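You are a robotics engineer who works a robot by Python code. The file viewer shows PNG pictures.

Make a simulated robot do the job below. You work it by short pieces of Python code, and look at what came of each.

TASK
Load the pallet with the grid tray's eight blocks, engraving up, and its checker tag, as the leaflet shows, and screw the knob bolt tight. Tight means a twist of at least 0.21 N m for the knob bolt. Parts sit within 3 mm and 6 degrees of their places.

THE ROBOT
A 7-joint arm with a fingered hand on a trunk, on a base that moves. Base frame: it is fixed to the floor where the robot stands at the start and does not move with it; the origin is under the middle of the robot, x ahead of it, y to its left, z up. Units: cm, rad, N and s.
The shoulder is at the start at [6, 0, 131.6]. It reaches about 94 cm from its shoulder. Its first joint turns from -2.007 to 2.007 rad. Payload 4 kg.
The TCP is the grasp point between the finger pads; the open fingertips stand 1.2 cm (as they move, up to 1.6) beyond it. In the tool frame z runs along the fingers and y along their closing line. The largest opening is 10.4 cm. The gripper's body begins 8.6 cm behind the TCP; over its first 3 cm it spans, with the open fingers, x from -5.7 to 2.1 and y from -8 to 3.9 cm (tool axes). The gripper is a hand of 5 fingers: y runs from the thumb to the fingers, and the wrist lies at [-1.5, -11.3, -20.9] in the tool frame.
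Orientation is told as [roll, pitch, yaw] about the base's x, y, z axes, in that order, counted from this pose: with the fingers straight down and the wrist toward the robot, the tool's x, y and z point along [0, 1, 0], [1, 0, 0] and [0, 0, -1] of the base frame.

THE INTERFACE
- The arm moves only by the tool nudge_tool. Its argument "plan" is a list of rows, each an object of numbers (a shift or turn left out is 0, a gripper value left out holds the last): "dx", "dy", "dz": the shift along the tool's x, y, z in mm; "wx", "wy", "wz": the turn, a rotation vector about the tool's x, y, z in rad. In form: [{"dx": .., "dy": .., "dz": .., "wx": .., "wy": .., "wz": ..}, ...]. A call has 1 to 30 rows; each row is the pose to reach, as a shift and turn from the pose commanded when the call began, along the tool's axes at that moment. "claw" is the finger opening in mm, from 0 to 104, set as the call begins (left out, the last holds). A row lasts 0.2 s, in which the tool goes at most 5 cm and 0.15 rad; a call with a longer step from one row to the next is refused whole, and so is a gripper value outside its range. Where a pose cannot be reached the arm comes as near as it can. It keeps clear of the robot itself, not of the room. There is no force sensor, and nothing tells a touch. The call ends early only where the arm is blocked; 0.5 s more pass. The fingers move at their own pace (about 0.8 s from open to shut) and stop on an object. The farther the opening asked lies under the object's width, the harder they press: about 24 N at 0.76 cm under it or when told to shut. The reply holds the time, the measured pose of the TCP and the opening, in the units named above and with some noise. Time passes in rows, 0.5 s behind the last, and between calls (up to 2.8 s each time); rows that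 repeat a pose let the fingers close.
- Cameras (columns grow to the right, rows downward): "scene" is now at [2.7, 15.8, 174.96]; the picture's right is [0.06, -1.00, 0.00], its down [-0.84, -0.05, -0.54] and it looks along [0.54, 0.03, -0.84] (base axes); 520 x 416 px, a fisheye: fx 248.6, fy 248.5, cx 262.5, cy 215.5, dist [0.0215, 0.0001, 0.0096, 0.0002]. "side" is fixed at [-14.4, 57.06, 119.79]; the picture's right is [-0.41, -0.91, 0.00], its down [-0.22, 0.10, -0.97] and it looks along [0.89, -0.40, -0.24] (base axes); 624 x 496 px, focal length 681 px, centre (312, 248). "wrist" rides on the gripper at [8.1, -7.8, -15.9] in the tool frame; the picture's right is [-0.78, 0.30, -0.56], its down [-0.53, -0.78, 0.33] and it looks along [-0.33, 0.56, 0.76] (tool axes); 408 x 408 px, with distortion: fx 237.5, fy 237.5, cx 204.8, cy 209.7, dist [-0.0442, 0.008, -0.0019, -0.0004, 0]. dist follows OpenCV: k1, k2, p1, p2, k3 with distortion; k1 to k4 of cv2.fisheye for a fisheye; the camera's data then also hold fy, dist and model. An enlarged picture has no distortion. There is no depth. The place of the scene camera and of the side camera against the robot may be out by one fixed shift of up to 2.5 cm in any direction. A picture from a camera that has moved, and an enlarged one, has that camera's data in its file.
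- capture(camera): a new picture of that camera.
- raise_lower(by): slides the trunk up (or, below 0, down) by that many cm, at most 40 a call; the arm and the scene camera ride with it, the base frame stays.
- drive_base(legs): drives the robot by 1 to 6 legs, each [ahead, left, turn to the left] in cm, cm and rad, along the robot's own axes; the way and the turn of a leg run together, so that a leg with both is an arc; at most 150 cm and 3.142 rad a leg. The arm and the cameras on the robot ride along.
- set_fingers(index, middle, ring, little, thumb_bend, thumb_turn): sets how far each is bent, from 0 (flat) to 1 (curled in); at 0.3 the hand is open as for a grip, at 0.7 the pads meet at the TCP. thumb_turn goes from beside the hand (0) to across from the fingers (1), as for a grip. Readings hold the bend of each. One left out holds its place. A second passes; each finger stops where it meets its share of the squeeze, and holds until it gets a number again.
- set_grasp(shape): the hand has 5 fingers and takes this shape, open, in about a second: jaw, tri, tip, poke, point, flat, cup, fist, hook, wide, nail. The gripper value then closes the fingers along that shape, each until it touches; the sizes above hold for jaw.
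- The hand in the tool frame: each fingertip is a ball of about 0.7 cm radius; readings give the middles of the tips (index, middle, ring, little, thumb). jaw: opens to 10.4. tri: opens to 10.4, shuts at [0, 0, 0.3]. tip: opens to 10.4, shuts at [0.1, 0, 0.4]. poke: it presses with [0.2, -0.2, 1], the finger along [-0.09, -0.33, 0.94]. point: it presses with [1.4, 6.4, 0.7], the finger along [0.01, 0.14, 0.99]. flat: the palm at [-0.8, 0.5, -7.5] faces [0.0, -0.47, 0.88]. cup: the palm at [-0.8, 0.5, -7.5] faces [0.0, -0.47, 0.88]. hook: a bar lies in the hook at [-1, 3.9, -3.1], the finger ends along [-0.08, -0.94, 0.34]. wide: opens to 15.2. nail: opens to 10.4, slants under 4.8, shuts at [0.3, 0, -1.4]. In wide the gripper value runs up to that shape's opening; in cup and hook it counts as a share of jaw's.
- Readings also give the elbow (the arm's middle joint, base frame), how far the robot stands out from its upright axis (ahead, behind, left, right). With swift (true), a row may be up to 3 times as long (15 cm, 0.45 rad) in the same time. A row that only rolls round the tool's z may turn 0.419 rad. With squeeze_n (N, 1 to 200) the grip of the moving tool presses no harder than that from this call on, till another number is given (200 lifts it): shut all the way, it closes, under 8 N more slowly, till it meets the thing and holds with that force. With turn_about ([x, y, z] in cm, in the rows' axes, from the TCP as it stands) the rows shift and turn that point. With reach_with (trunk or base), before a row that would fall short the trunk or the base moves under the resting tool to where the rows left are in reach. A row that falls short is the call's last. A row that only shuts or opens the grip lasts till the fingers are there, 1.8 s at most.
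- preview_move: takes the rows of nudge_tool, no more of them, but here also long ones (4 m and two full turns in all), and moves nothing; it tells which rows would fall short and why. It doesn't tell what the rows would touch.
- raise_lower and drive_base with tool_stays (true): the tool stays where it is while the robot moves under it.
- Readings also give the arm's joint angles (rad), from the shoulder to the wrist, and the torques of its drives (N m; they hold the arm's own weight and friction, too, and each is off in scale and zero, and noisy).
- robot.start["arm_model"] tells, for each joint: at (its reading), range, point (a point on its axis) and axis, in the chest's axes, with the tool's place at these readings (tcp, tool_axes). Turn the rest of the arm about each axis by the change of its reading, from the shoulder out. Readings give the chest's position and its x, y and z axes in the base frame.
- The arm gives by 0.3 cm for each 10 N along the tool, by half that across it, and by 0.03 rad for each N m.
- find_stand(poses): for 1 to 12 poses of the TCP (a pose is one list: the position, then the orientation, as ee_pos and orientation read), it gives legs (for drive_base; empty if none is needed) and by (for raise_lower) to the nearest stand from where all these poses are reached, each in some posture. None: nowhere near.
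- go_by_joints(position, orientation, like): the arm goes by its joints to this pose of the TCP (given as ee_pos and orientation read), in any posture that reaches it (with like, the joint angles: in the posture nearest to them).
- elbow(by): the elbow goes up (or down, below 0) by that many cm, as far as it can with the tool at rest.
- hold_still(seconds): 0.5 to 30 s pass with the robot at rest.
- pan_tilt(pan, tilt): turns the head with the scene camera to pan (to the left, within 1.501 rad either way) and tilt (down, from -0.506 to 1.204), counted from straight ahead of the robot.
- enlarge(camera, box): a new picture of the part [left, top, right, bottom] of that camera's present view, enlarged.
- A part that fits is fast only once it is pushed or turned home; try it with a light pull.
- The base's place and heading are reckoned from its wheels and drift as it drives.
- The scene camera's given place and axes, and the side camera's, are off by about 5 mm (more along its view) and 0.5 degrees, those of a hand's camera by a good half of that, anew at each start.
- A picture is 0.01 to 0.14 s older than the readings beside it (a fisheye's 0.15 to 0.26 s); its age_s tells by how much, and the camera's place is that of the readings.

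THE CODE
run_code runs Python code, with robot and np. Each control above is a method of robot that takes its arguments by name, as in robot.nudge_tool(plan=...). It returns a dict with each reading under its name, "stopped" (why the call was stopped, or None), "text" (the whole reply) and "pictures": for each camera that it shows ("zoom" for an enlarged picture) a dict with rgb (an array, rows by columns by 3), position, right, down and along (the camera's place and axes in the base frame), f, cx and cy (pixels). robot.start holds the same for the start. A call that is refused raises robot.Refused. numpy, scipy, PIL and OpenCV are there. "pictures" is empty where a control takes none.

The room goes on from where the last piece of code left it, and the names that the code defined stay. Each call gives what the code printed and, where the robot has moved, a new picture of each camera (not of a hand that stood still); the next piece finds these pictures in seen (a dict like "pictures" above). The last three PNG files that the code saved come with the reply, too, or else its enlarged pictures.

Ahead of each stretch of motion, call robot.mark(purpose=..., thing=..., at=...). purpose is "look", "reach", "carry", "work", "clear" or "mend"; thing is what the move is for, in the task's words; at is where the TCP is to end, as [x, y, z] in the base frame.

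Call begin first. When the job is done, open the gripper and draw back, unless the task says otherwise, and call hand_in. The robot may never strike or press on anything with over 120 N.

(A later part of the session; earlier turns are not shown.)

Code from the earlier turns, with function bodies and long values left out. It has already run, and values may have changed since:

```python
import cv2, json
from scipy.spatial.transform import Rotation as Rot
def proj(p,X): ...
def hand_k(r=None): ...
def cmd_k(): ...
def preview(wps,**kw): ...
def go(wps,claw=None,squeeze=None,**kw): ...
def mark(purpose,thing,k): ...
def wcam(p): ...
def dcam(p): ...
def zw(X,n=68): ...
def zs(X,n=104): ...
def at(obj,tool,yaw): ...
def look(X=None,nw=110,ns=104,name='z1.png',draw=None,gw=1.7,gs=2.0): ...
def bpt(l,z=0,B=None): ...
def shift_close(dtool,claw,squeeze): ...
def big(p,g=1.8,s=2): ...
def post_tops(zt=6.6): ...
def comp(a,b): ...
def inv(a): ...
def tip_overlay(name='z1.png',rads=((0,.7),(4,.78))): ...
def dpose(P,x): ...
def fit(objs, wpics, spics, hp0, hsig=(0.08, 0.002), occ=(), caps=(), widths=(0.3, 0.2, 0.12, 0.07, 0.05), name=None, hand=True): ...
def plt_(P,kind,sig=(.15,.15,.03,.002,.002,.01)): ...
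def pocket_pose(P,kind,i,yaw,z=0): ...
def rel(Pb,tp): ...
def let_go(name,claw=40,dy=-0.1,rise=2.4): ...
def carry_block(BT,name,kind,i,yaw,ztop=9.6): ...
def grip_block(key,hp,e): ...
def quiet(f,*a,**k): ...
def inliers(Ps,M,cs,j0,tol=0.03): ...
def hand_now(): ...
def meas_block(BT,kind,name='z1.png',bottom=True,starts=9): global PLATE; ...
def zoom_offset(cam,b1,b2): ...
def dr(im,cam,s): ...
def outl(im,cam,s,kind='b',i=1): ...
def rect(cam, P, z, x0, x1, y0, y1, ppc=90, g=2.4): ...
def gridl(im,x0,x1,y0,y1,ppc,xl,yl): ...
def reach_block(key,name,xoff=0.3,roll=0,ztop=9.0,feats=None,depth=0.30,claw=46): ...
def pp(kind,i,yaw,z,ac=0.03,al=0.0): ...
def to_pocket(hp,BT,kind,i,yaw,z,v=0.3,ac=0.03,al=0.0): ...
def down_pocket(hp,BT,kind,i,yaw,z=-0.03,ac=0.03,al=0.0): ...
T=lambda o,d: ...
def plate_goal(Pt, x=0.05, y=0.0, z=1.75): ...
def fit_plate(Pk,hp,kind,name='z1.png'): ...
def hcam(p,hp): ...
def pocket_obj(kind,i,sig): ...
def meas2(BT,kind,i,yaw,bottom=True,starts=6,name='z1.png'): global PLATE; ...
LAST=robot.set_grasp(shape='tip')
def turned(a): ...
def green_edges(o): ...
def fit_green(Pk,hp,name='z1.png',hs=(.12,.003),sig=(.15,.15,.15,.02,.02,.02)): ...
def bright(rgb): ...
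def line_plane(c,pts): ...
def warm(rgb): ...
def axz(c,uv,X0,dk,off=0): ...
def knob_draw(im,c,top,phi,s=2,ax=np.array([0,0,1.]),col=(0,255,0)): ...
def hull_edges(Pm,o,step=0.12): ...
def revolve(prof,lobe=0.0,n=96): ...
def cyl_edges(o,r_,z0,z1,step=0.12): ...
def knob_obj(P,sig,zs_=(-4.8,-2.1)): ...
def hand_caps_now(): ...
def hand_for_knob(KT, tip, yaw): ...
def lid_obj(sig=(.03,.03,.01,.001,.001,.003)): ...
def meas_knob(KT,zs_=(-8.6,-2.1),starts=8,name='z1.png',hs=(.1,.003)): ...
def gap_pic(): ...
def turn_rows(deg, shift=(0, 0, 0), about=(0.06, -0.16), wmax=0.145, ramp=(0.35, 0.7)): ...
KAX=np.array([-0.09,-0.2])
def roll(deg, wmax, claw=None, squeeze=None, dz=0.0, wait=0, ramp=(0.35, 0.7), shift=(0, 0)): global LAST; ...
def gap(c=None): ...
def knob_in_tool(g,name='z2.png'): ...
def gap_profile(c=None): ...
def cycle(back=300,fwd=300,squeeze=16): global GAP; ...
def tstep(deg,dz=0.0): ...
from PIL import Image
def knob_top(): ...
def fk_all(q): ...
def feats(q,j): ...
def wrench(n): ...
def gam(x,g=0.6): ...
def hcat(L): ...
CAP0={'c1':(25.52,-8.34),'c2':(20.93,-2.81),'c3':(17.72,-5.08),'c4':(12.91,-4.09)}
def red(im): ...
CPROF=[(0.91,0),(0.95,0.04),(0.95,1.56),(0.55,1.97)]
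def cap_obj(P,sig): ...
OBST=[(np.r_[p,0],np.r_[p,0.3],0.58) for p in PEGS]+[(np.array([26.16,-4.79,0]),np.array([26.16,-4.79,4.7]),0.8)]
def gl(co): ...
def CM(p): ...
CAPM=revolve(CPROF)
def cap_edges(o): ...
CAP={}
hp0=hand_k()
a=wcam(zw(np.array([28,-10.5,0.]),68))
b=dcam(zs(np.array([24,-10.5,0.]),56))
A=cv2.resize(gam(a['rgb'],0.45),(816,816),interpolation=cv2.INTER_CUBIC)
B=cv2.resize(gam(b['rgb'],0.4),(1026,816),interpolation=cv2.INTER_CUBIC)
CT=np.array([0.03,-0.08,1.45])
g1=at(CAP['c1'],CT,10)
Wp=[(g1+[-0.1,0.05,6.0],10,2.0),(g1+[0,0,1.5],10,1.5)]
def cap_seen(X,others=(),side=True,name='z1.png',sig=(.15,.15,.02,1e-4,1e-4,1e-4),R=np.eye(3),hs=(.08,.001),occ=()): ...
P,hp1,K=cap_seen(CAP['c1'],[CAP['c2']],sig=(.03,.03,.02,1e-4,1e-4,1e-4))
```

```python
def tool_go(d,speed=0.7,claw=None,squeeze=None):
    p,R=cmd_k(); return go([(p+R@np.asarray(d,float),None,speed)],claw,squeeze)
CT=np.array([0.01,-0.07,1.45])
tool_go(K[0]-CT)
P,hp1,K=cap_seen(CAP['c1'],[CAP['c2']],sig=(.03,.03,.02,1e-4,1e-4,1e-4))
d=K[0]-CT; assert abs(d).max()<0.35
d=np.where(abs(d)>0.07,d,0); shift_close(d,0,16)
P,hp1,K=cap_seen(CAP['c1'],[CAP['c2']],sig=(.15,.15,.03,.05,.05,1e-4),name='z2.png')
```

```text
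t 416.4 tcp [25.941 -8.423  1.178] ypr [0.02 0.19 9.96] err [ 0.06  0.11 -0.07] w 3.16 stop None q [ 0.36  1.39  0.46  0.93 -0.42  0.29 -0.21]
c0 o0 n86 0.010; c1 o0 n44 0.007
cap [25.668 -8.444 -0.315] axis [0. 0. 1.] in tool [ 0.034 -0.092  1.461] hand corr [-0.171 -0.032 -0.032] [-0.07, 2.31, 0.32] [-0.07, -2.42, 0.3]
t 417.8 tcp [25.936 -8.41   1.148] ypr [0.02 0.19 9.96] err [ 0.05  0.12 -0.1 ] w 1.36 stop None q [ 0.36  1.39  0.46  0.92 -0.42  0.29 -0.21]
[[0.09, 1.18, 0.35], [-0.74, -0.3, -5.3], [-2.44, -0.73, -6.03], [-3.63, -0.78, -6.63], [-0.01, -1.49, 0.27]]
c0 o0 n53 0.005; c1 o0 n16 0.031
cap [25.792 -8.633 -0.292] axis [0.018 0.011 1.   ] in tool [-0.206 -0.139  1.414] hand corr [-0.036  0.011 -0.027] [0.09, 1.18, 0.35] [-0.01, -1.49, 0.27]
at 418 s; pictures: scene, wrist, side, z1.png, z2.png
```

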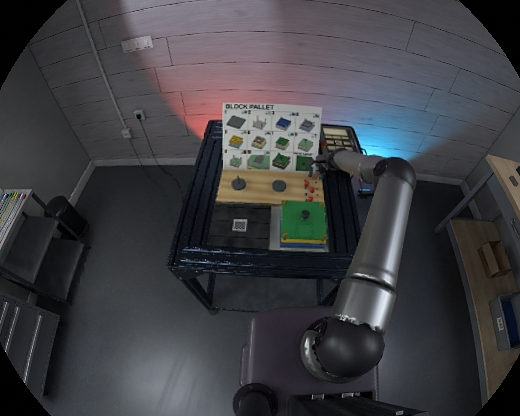

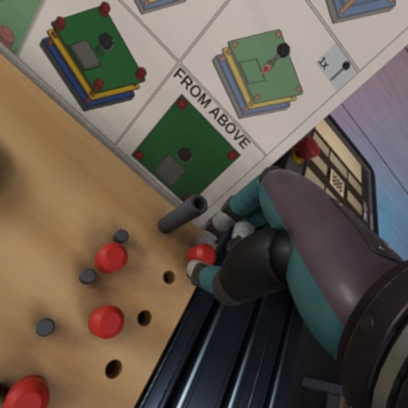

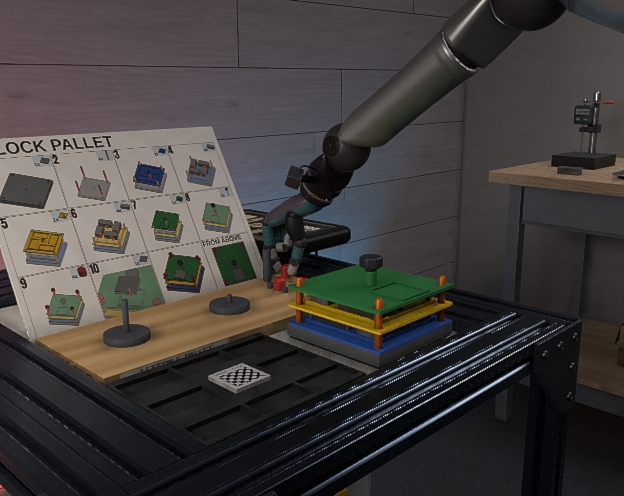

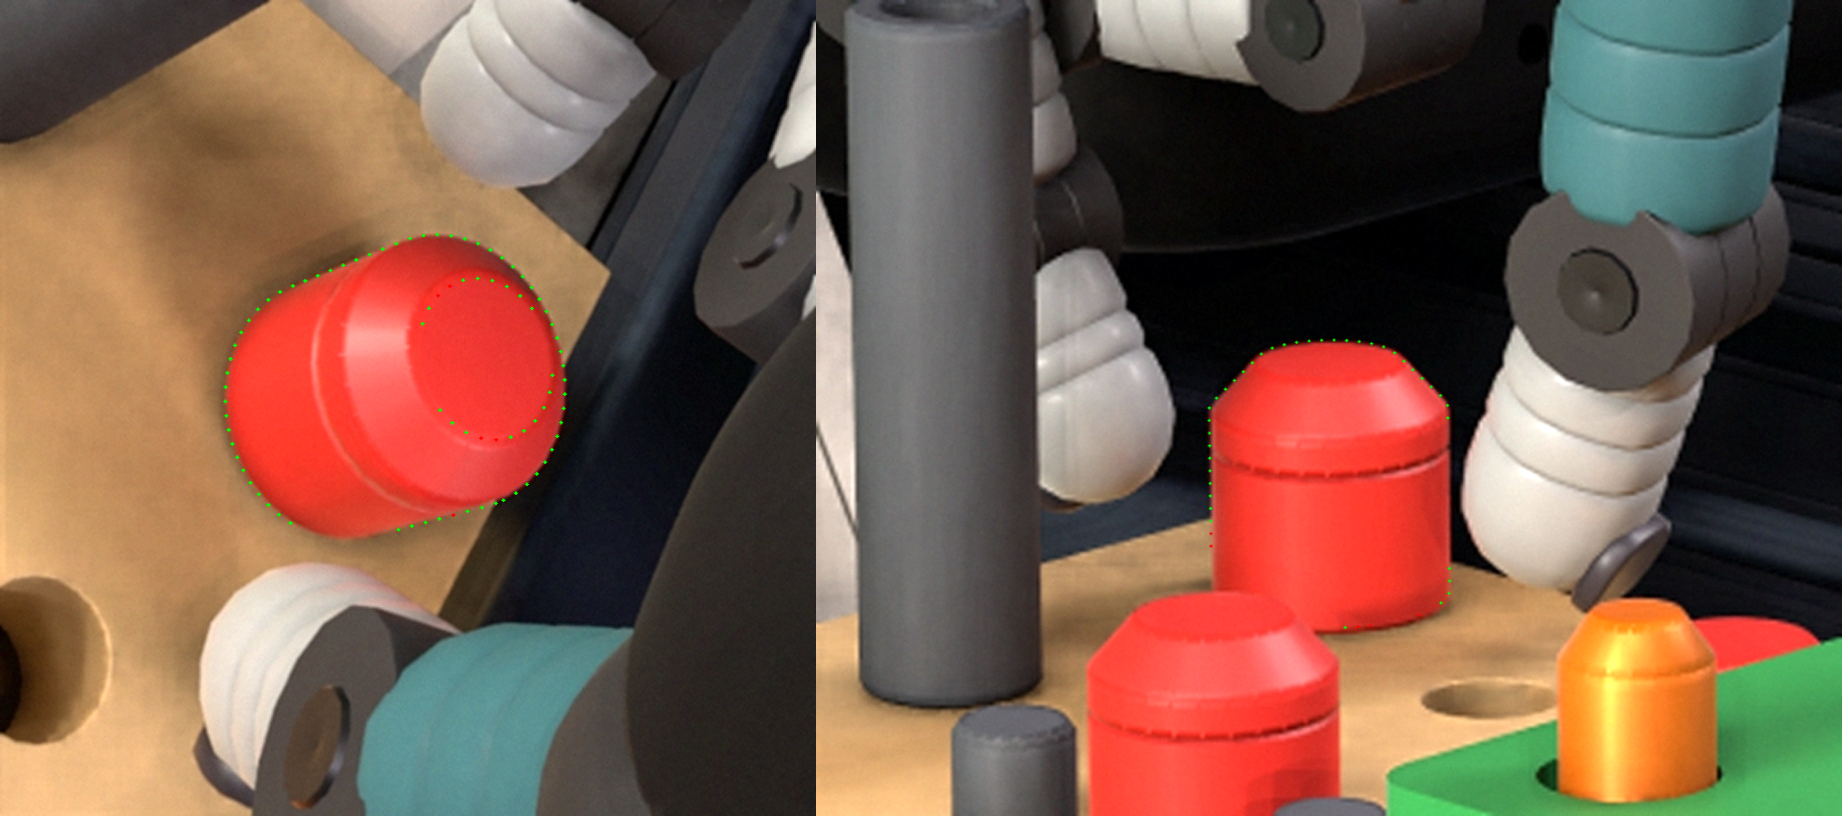

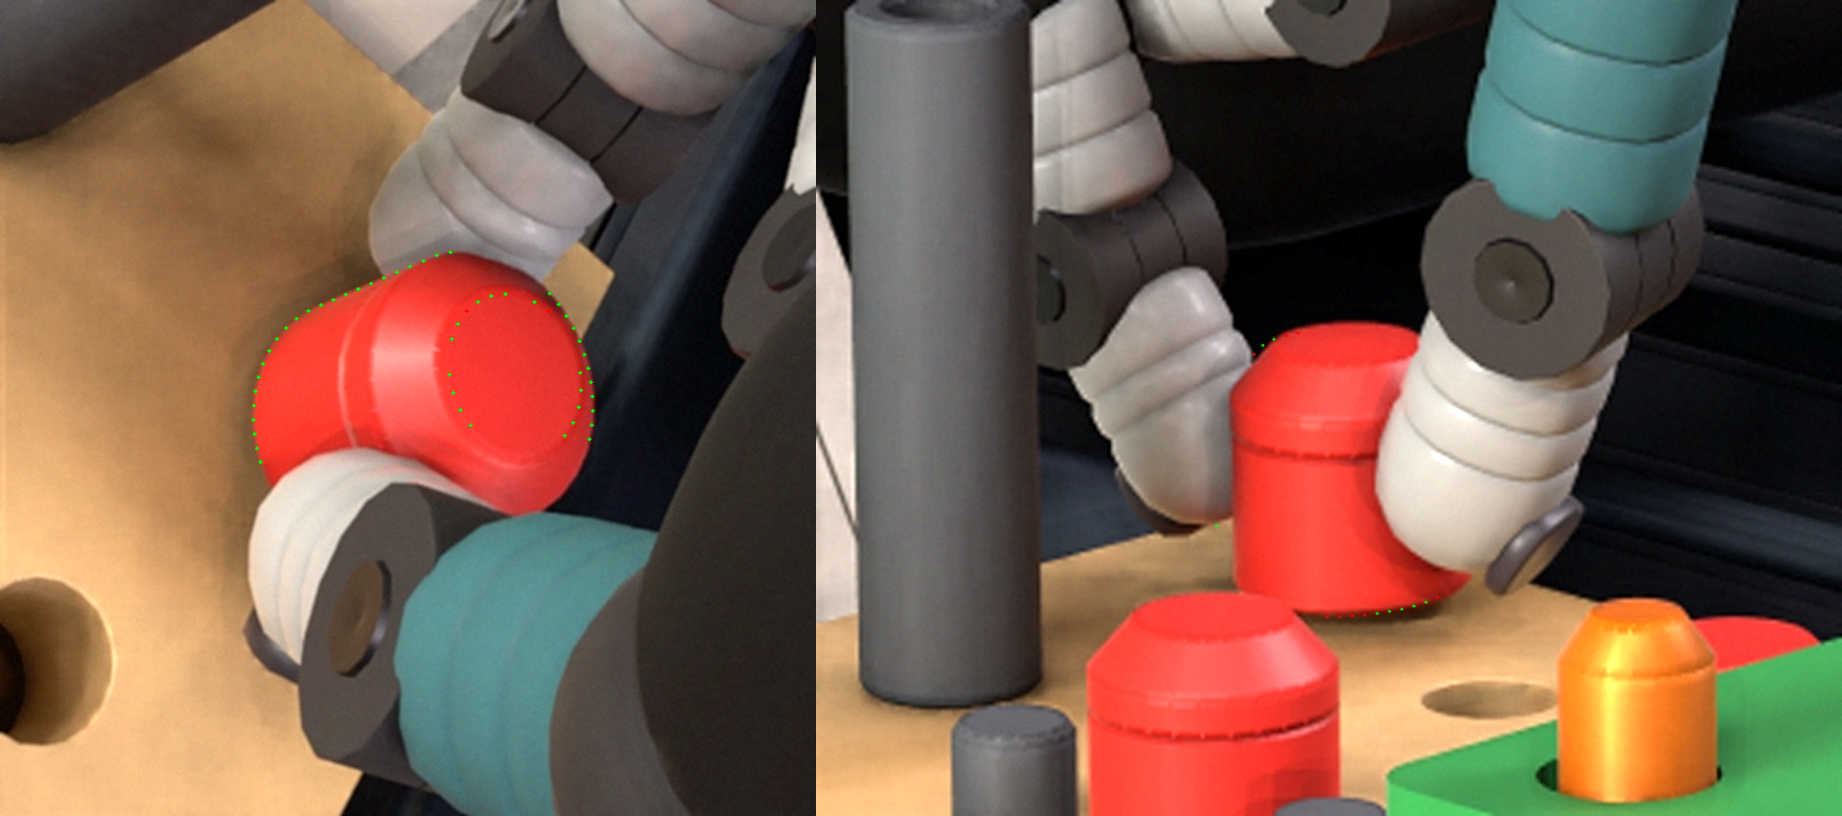

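```python
def cap_in_hand(K0=None,side=True,name='z2.png',extra=(),others=(),n=7,caps=None,sig=(.15,.15,.1,.06,.06,1e-4),hs=(.06,.001),occ=()):
    hp0=hand_k(); K0=(CT,np.diag([1.,-1,-1])) if K0 is None else K0; P0=comp(hp0,K0); rng=np.random.default_rng(1)
    w=[zw(P0[0]+[0,0,.6],80)]; s=[zs(P0[0]+[0,0,.8],48)] if side else []; res=[]
    cp=list(OBST if caps is None else caps)+[(np.r_[c[:2],c[2]+.7],np.r_[c[:2],c[2]+1.3],1.05) for c in others]
    for k in range(n):
        Pk=P0 if k==0 else dpose(P0,np.r_[rng.normal(0,.14,2),rng.normal(0,.07),0,0,0])
        Ps,hp1,M,cs=quiet(fit,[cap_obj(Pk,sig)]+list(extra),w,s,hp0,hsig=hs,caps=cp,occ=occ,widths=(.25,.15,.1,.06,.05)); res.append((inliers(Ps,M,cs,0),Ps,hp1))
    res.sort(key=lambda t:-t[0]); _,Ps,hp1=res[0]
    Ps,hp1,M,cs=fit([cap_obj(Ps[0],sig)]+[dict(o,pose=p) for o,p in zip(extra,Ps[1:])],w,s,hp1,hsig=hs,caps=cp,occ=occ,widths=(.07,.05),name=name)
    K=comp(inv(hp1),Ps[0]); print('scores',[int(r[0]) for r in res],'cap',Ps[0][0],'axis',Ps[0][1][:,2],'in tool',K[0],'axis',K[1][:,2],'hand corr',hp1[0]-hp0[0]); return Ps,hp1,K
Ps,hp1,K=cap_in_hand(others=[CAP['c2']])
tip_overlay()
```

```text
c0 o0 n49 0.005; c1 o0 n23 0.013
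scores [63, 62, 61, 60, 60, 53, 32] cap [25.769 -8.593 -0.228] axis [0.007 0.023 1.   ] in tool [-0.187 -0.162  1.347] axis [ 0.018  0.006 -1.   ] hand corr [-0.034  0.035 -0.03 ]
at 418 s; pictures: z2.png, z1.png
```

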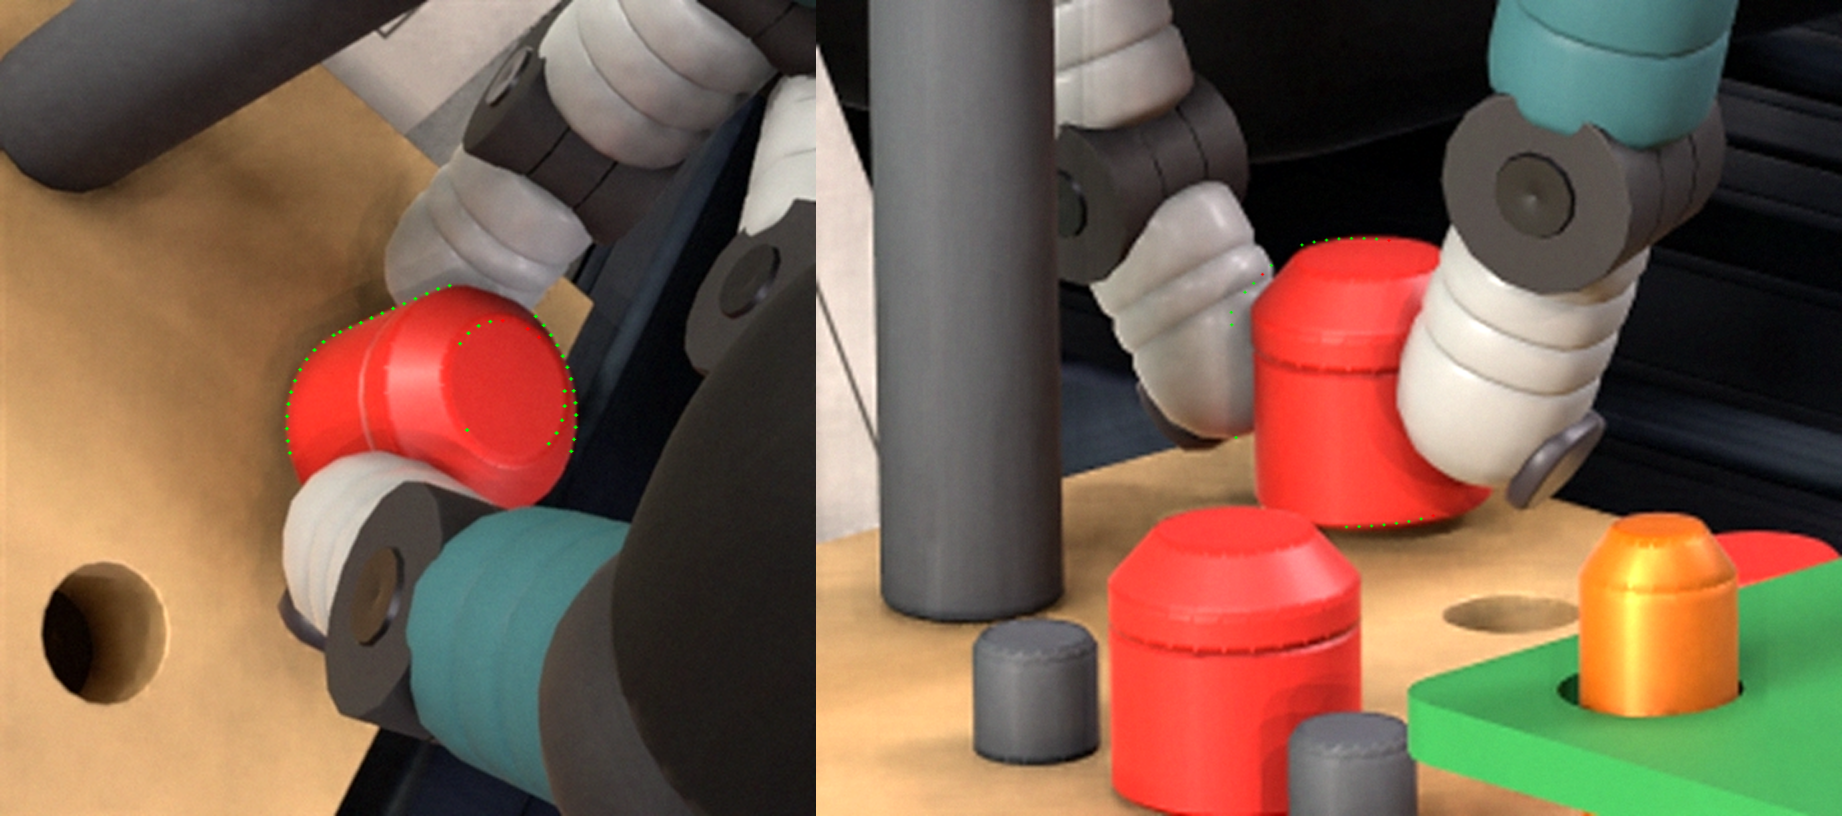

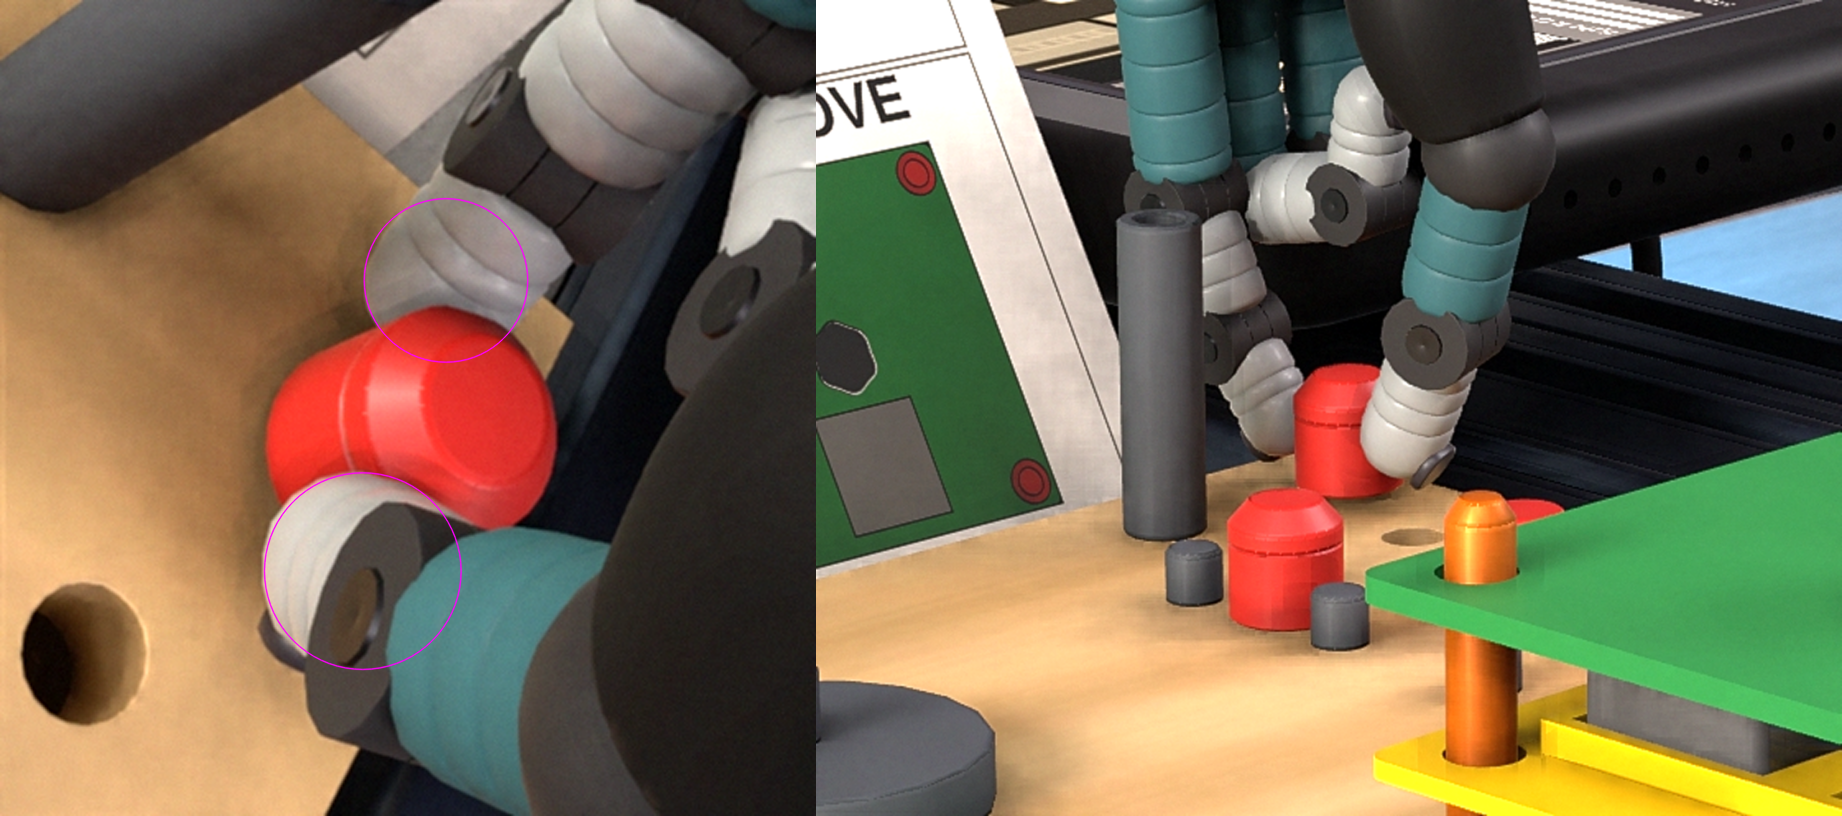

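```python
hpc=(hand_k()[0]+[-0.17,-0.03,-0.03],hand_k()[1])
mark('carry','red cap',bpt('FR',5.44+1.35))
p,R=cmd_k(); go([(p+[0,0,0.6],None,0.4)])
print(LAST['fingertips'])
Ps,hp1,K=cap_in_hand(K0=(np.array([-0.19,-0.16,1.37]),np.diag([1.,-1,-1])),others=[CAP['c2']],hs=(.15,.001),n=10)
```

```text
t 418.7 tcp [25.896 -8.289  1.718] ypr [0.02 0.19 9.96] err [ 0.01  0.24 -0.13] w 1.35 stop None q [ 0.36  1.38  0.46  0.93 -0.42  0.3  -0.2 ]
[[0.09, 1.18, 0.35], [-0.75, -0.26, -5.81], [-2.48, -0.51, -6.51], [-3.78, -0.56, -7.05], [-0.01, -1.49, 0.27]]
c0 o0 n61 0.006; c1 o0 n44 0.005
scores [84, 83, 83, 83, 83, 82, 82, 78, 75, 55] cap [25.58  -8.571  0.405] axis [-0.036  0.044  0.998] in tool [-0.145 -0.192  1.223] axis [ 0.046 -0.033 -0.998] hand corr [-0.146 -0.1   -0.092]
at 419 s; pictures: scene, wrist, side, z2.png
```

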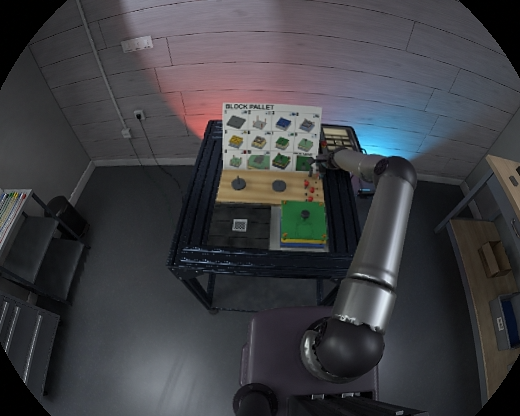

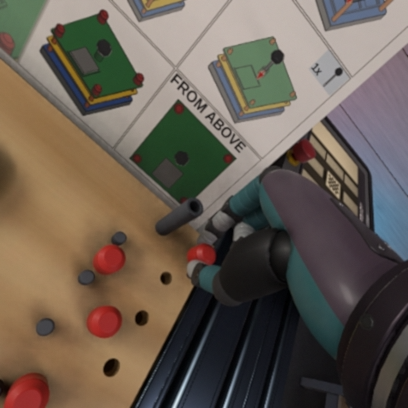

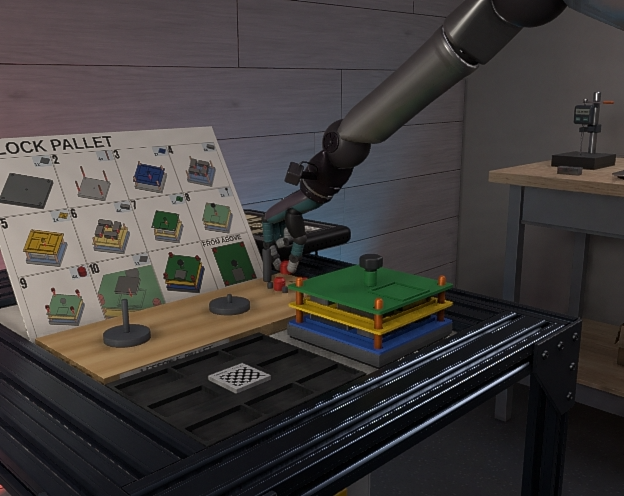

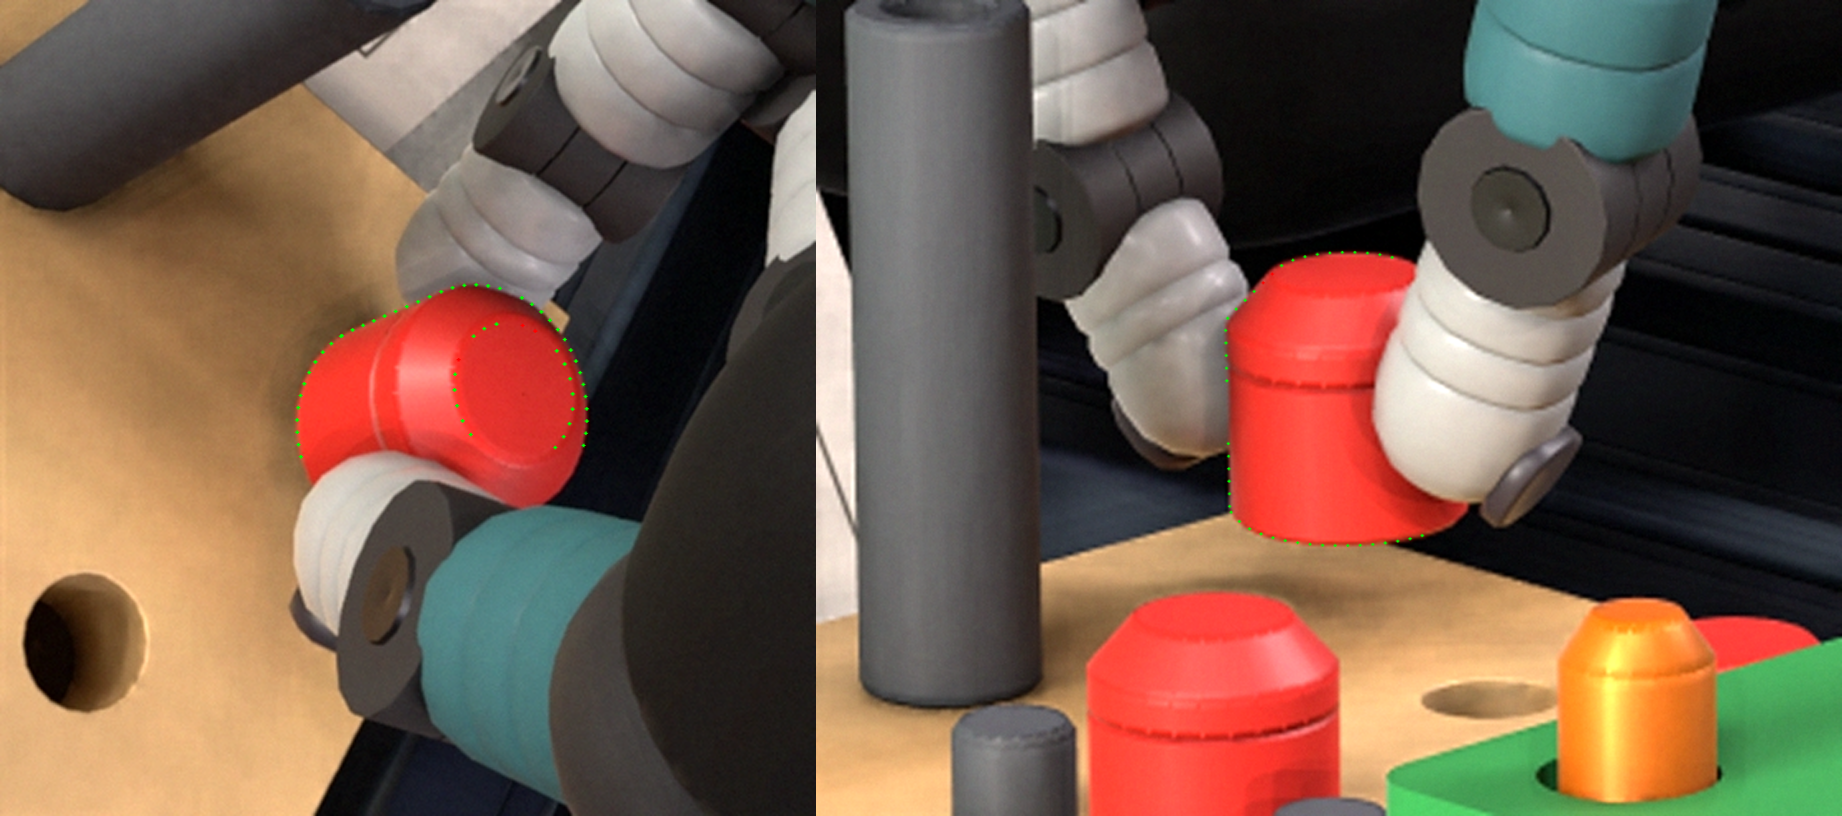

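```python
KC=(np.array([-0.16,-0.18,1.28]),np.diag([1.,-1,-1]))
POST={n:bpt(n,6.6) for n in ('FL','FR','NR','NL')}; print(POST)
print(post_tops())
tg=at(POST['FL'],KC[0],10)
mark('carry','red cap',tg-[0,0,1.16])
p,R=cmd_k()
Wp=[(p+[-0.3,0,7.5],10,2.5),(tg+[3,-2,3.2],10,3.5),(tg+[0,0,2.0],10,1.5)]
preview(Wp,blend=1.5); go(Wp,blend=1.5)
look(POST['FL']+[0,0,1.2],90,56)
```

```text
{'FL': array([6.573, 6.723, 6.6  ]), 'FR': array([ 6.74 , -6.858,  6.6  ]), 'NR': array([-6.842, -7.025,  6.6  ]), 'NL': array([-7.008,  6.557,  6.6  ])}
FL [-0.019 -0.019] 6.601700000000001
numpy/_core/fromnumeric.py:3860: RuntimeWarning: Mean of empty slice.
  return _methods._mean(a, axis=axis, dtype=dtype,
numpy/_core/_methods.py:144: RuntimeWarning: invalid value encountered in scalar divide
  ret = ret.dtype.type(ret / rcount)
Traceback (most recent call last):
  File "code186", line 3, in <module>
    print(post_tops())
          ~~~~~~~~~^^
  File "code50", line 7, in post_tops
    N2,n2,_=centre_line(cs,X+[0,0,4.0],X+[0,0,5.9],0.5,score=orange2,thr=0.14)
            ~~~~~~~~~~~^^^^^^^^^^^^^^^^^^^^^^^^^^^^^^^^^^^^^^^^^^^^^^^^^^^^^^^
  File "code26", line 41, in centre_line
    rs=np.array([ray(c,*q)[1] for q in pts]); N=np.linalg.svd(rs)[2][-1]
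                                                ~~~~~~~~~~~~~^^^^
numpy.linalg.LinAlgError: 1-dimensional array given. Array must be at least two-dimensional
at 419 s; pictures: 2215_zoom.png, 2216_zoom.png
```

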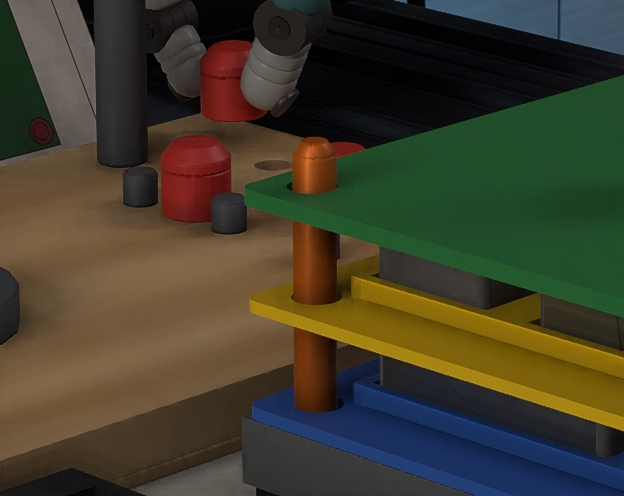

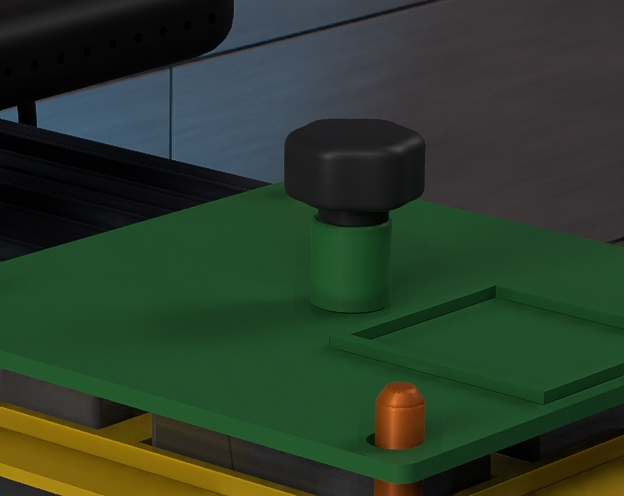

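```python
tg=at(POST['FL'],KC[0],10)
mark('carry','red cap',tg-[0,0,1.16])
p,R=cmd_k()
Wp=[(p+[-0.3,0,7.5],10,2.5),(tg+[3,-2,3.2],10,3.5),(tg+[0,0,2.0],10,1.5)]
preview(Wp,blend=1.5); go(Wp,blend=1.5)
look(POST['FL']+[0,0,1.2],90,56)
```

```text
13 rows every row is in reach
fingertips at the last pose, as now bent (base frame): [[68.0, 23.2, 96.1], [67.3, 21.7, 102.3], [67.9, 20.1, 103.0], [68.5, 19.1, 103.5], [65.7, 21.8, 96.2]]
t 421.9 tcp [6.672 7.049 9.921] ypr [0.02 0.13 9.96] err [-0.05  0.13  0.04] w 1.35 stop None q [-0.16  0.79 -0.02  1.86 -0.19 -0.15  0.18]
at 422 s; pictures: scene, wrist, side, z1.png
```

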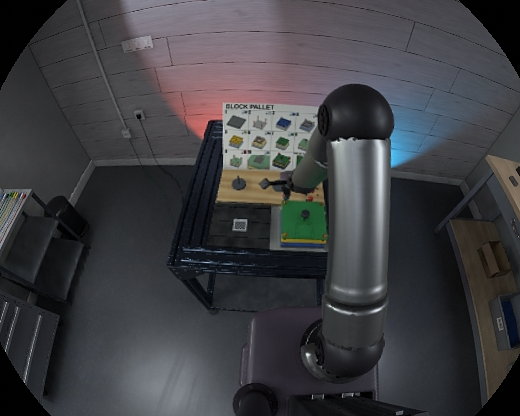

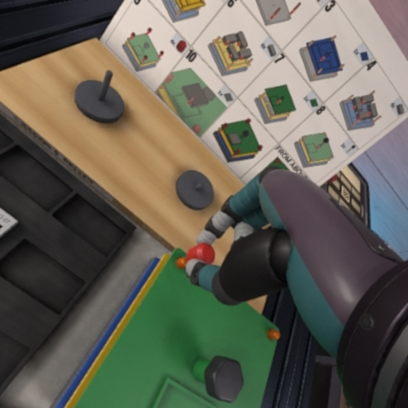

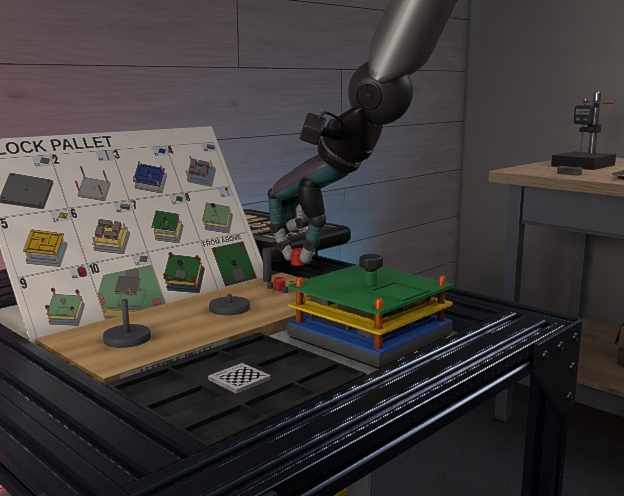

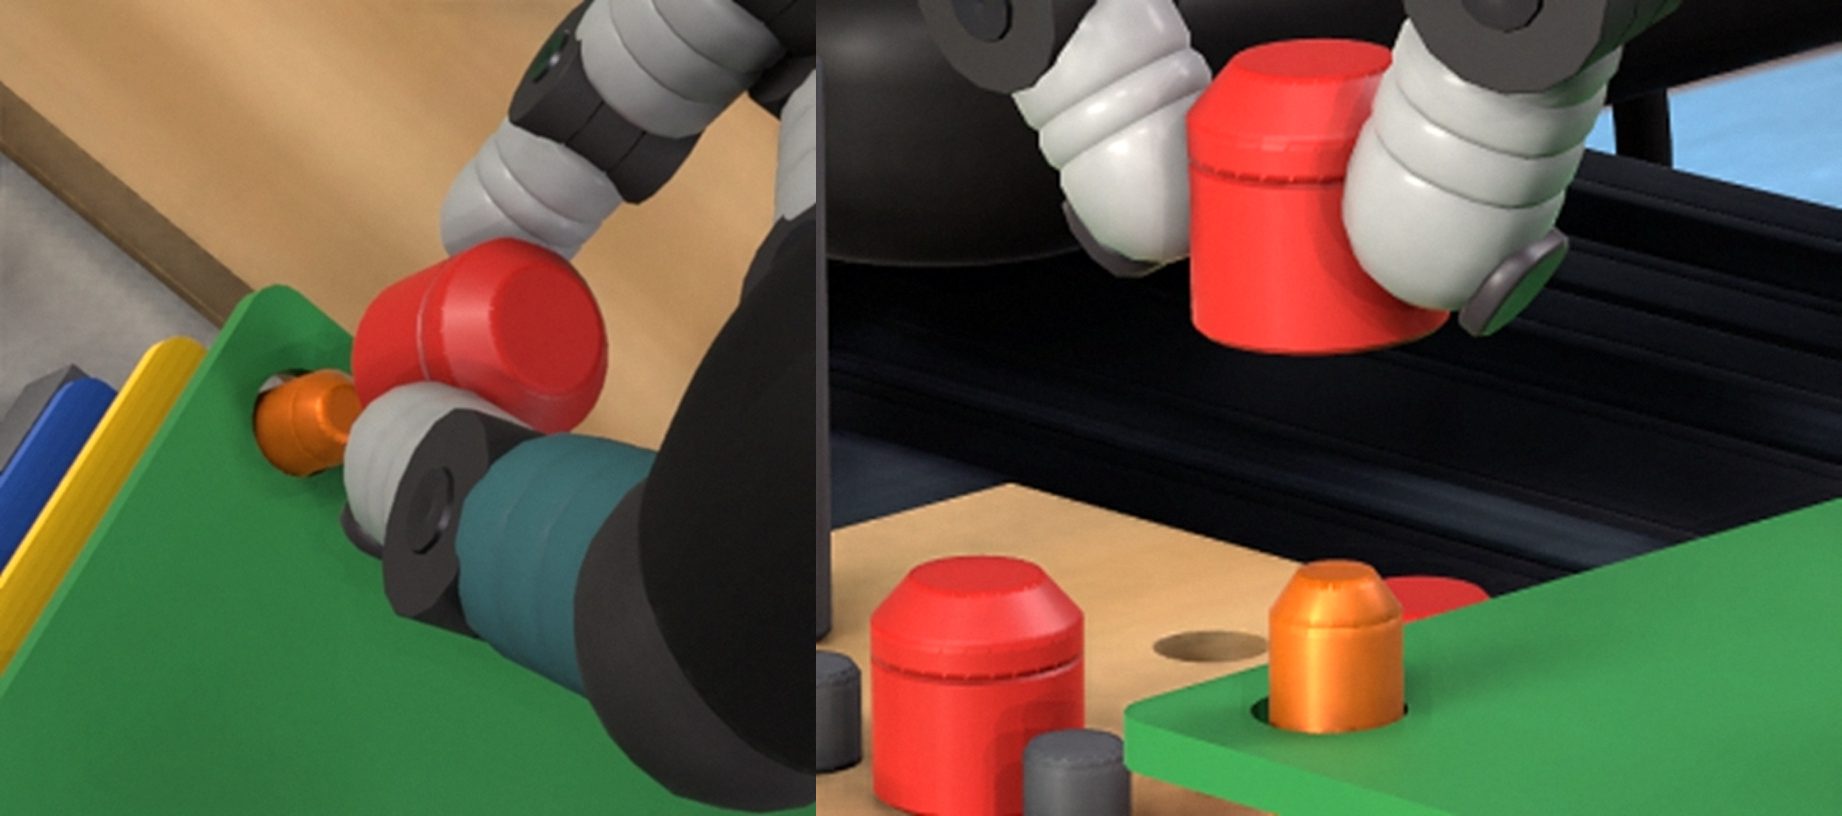

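```python
POSTM=revolve([(0.485,-1.1),(0.485,-0.36),(0.27,0)])
def post_edges(o):
    X,Tn=hull_edges(POSTM,o,0.08); k=X[:,2]>-1.0; X,Tn=X[k],Tn[k]
    if o[2]/np.linalg.norm(o)>0.45:
        a=np.linspace(0,2*np.pi,16,endpoint=False); X=np.vstack([X,np.c_[.27*np.cos(a),.27*np.sin(a),0*a]]); Tn=np.vstack([Tn,np.c_[-np.sin(a),np.cos(a),0*a]])
    return X,Tn
def post_obj(n,s=.05): return dict(pose=(POST[n].copy(),np.eye(3)),sig=np.array([s,s,.01,1e-4,1e-4,1e-4]),edges=post_edges,wide=0.7)
KNOBC=[(np.r_[KAX,8.4],np.r_[KAX,8.9],1.7)]
DONE=[]
def over_post(n,K0,side=True,name='z2.png',with_post=True,sig=(.12,.12,.08,.04,.04,1e-4),tries=6):
    hp0=hand_k(); P0=comp(hp0,K0); rng=np.random.default_rng(2); mid=(P0[0]+POST[n])/2
    cen=np.r_[POST[n][:2]*0.75,5.44]
    w=[zw(mid+[0,0,.4],90),zw(cen,200)]; s=[zs(mid+[0,0,.4],56)] if side else []; res=[]
    cp=KNOBC+[(POST[m]-[0,0,.5],POST[m]+[0,0,.1],1.05 if m in DONE else .6) for m in POST if m!=n]
    def objs(Pc,Pp=None):
        o=[cap_obj(Pc,sig),lid_obj((.01,.01,.005,.0005,.0005,.001))]
        if with_post: o.append(post_obj(n))
        return o
    def capc(Pc): return [(Pc[0]+Pc[1][:,2]*.6,Pc[0]+Pc[1][:,2]*1.3,1.0)]
    for k in range(tries):
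        h0=hp0 if k==0 else dpose(hp0,np.r_[rng.normal(0,.08,3),0,0,0]); Pk=comp(h0,K0)
        Ps,hp1,M,cs=quiet(fit2,objs(Pk),w,s,h0,cp,(.25,.15,.1,.06,.05),None); res.append((sum(inliers(Ps,M,cs,j) for j in range(len(Ps))),Ps,hp1))
    res.sort(key=lambda t:-t[0]); _,Ps,hp1=res[0]
    Ps,hp1,M,cs=fit2(objs(Ps[0]),w,s,hp1,cp,(.08,.05),name)
    K=comp(inv(hp1),Ps[0]); top=Ps[2][0] if with_post else POST[n]
    print('scores',[int(r[0]) for r in res],'\ncap',Ps[0][0],'axis',Ps[0][1][:,2],'in tool',K[0],'axis',K[1][:,2],'hand corr',hp1[0]-hp0[0],'\npost',top,'post - cap',top-Ps[0][0]); return Ps,hp1,K,top
def fit2(objs,w,s,h0,cp,widths,name):
    # the cap (object 0) hides the others
    Pc=objs[0]['pose']
    def wrap(o):
        def ed(eye):
            X,Tn=o['edges'](eye); P=o['pose']; c=P[1].T@(Pc[0]-P[0]); ax=P[1].T@Pc[1][:,2]
            hid=np.zeros(len(X),bool); D=X-eye
            for z in np.linspace(0,1.97,9):
                q=c+ax*z; t=((q-eye)@ax)/(D@ax); Y=eye+D*t[:,None]; hid|=(t<1)&(t>0)&(np.linalg.norm(Y-q,axis=1)<(1.08 if z<1.6 else .85))
            return X[~hid],Tn[~hid]
        return dict(o,edges=ed)
    return fit([objs[0]]+[wrap(o) for o in objs[1:]],w,s,h0,hsig=(.1,.002),caps=cp,widths=widths,name=name)
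Ps,hp1,K,top=over_post('FL',KC)
```

```text
c0 o0 n56 0.006; c0 o1 n20 0.004; c0 o2 n10 0.009; c1 o0 n49 0.018; c1 o1 n39 0.010; c1 o2 n10 0.017; c2 o0 n38 0.011; c2 o1 n35 0.004; c2 o2 n32 0.015
scores [226, 221, 214, 205, 203, 197] 
cap [6.579 6.799 8.506] axis [-0.004  0.054  0.999] in tool [-0.131 -0.174  1.282] axis [ 0.051  0.001 -0.999] hand corr [ 0.06  -0.086 -0.133] 
post [6.569 6.713 6.599] post - cap [-0.01  -0.086 -1.907]
at 422 s; pictures: none, as the robot has not moved
```

```python
def aim(Pc,hp1,target,share=0.8,speed=0.8):
    # rigid move of the hand that takes the cap's bottom centre to target and rights its axis
    ax=Pc[1][:,2]; rv=np.cross(ax,[0,0,1.])*share; dR=Rot.from_rotvec(rv).as_matrix()
    pn=target+dR@(hp1[0]-Pc[0]); p,R=cmd_k(); return go([(p+(pn-hp1[0]),dR@R,speed)])
aim(Ps[0],hp1,top+[0,0,0.15])
KC=K; POST['FL']=top.copy()
Ps,hp1,K,top=over_post('FL',KC,with_post=False,sig=(.05,.05,.04,.02,.02,1e-4))
look(POST['FL'],80,40)
```

```text
t 422.9 tcp [6.694 6.966 8.101] ypr [ 2.54 -0.5  10.08] err [-0.03  0.19 -0.03] w 1.35 stop None q [-0.09  0.84  0.04  1.85 -0.22 -0.2   0.18]
c0 o0 n57 0.010; c0 o1 n19 0.004; c1 o0 n50 0.012; c1 o1 n36 0.001; c2 o0 n40 0.013; c2 o1 n49 0.004
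scores [197, 197, 190, 173, 171, 162] 
cap [6.56  6.779 6.753] axis [-0.004 -0.004  1.   ] in tool [-0.095 -0.183  1.26 ] axis [ 0.037  0.002 -0.999] hand corr [ 0.031 -0.113 -0.084] 
post [6.569 6.713 6.599] post - cap [ 0.009 -0.066 -0.154]
at 423 s; pictures: scene, wrist, side, z1.png
```

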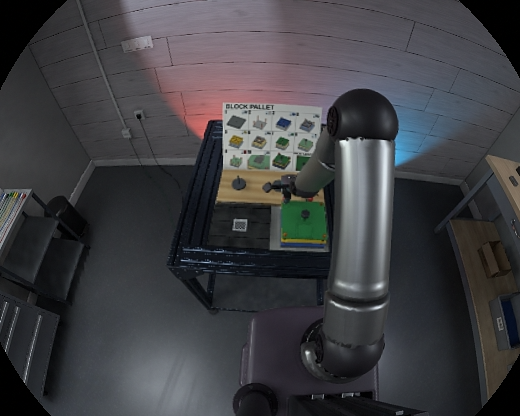

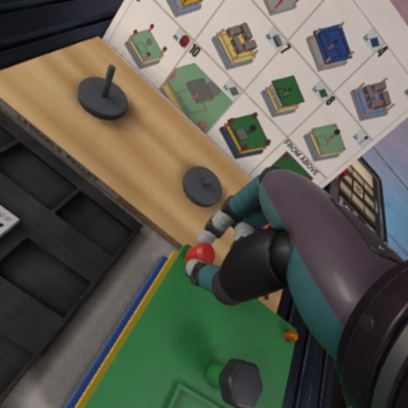

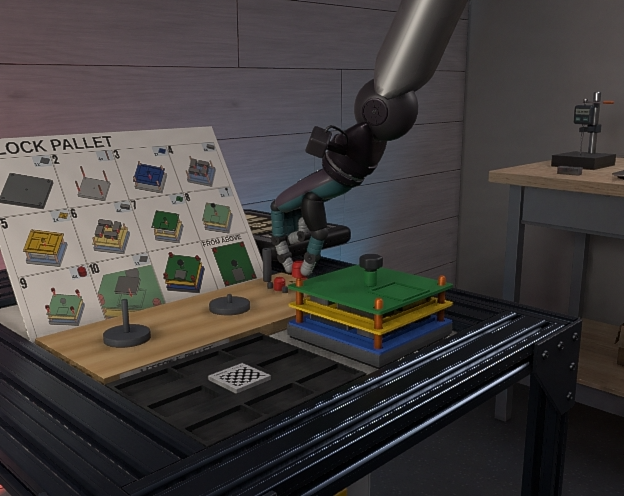

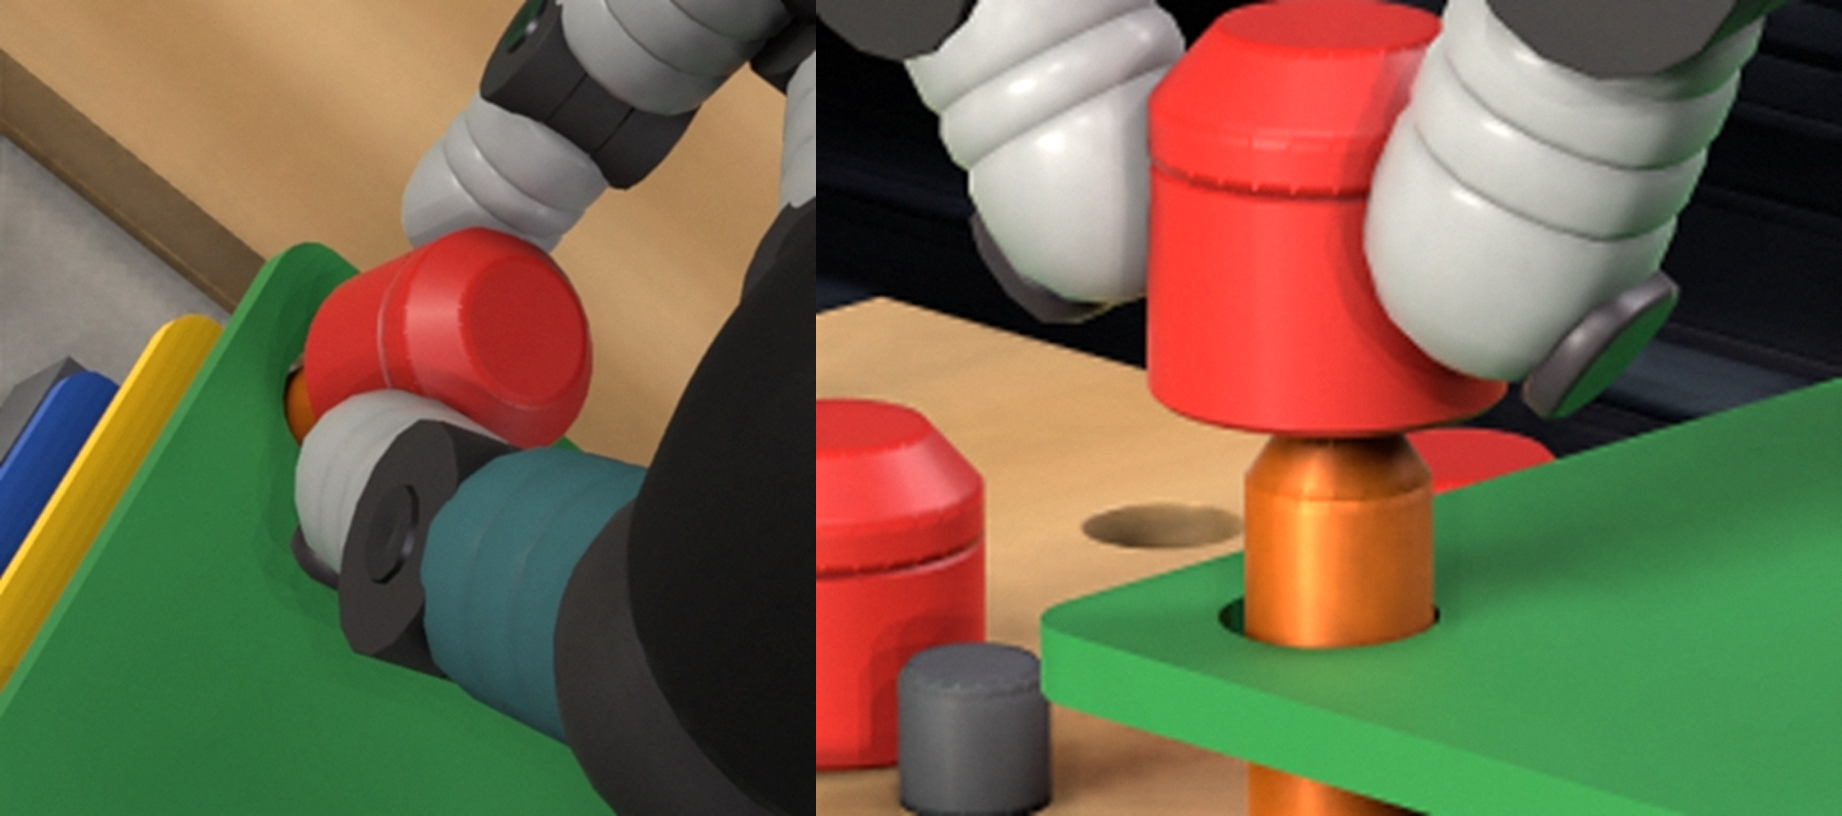

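```python
d=top-Ps[0][0]; p,R=cmd_k()
go([(p+[d[0],d[1],-0.3],None,0.4),(p+[d[0],d[1],d[2]-1.16-0.05],None,0.35)],blend=0)
print(LAST['fingertips'],LAST['joint torques'])
Ps,hp1,K,top=over_post('FL',KC,with_post=False,sig=(.1,.1,.2,.04,.04,1e-4))
look(POST['FL']-[0,0,.4],80,40)
```

```text
t 424.0 tcp [6.798 6.906 6.801] ypr [ 2.54 -0.44 10.08] err [0.07 0.2  0.04] w 1.35 stop None q [-0.09  0.87  0.04  1.84 -0.22 -0.23  0.18]
[[0.09, 1.18, 0.35], [-0.75, -0.26, -5.81], [-2.48, -0.38, -6.52], [-3.78, -0.56, -7.05], [0.06, -1.44, 0.19]] [-0.02, -15.94, -0.74, -2.84, -0.08, -0.63, -0.01]
c0 o0 n59 0.007; c0 o1 n19 0.006; c1 o0 n51 0.010; c1 o1 n59 0.006; c2 o0 n25 0.009; c2 o1 n37 0.011
scores [200, 199, 195, 184, 183, 155] 
cap [6.65  6.566 5.46 ] axis [-0.017  0.022  1.   ] in tool [-0.171 -0.132  1.265] axis [ 0.065 -0.008 -0.998] hand corr [-0.047 -0.2   -0.069] 
post [6.569 6.713 6.599] post - cap [-0.08   0.147  1.139]
at 424 s; pictures: scene, wrist, side, z1.png
```

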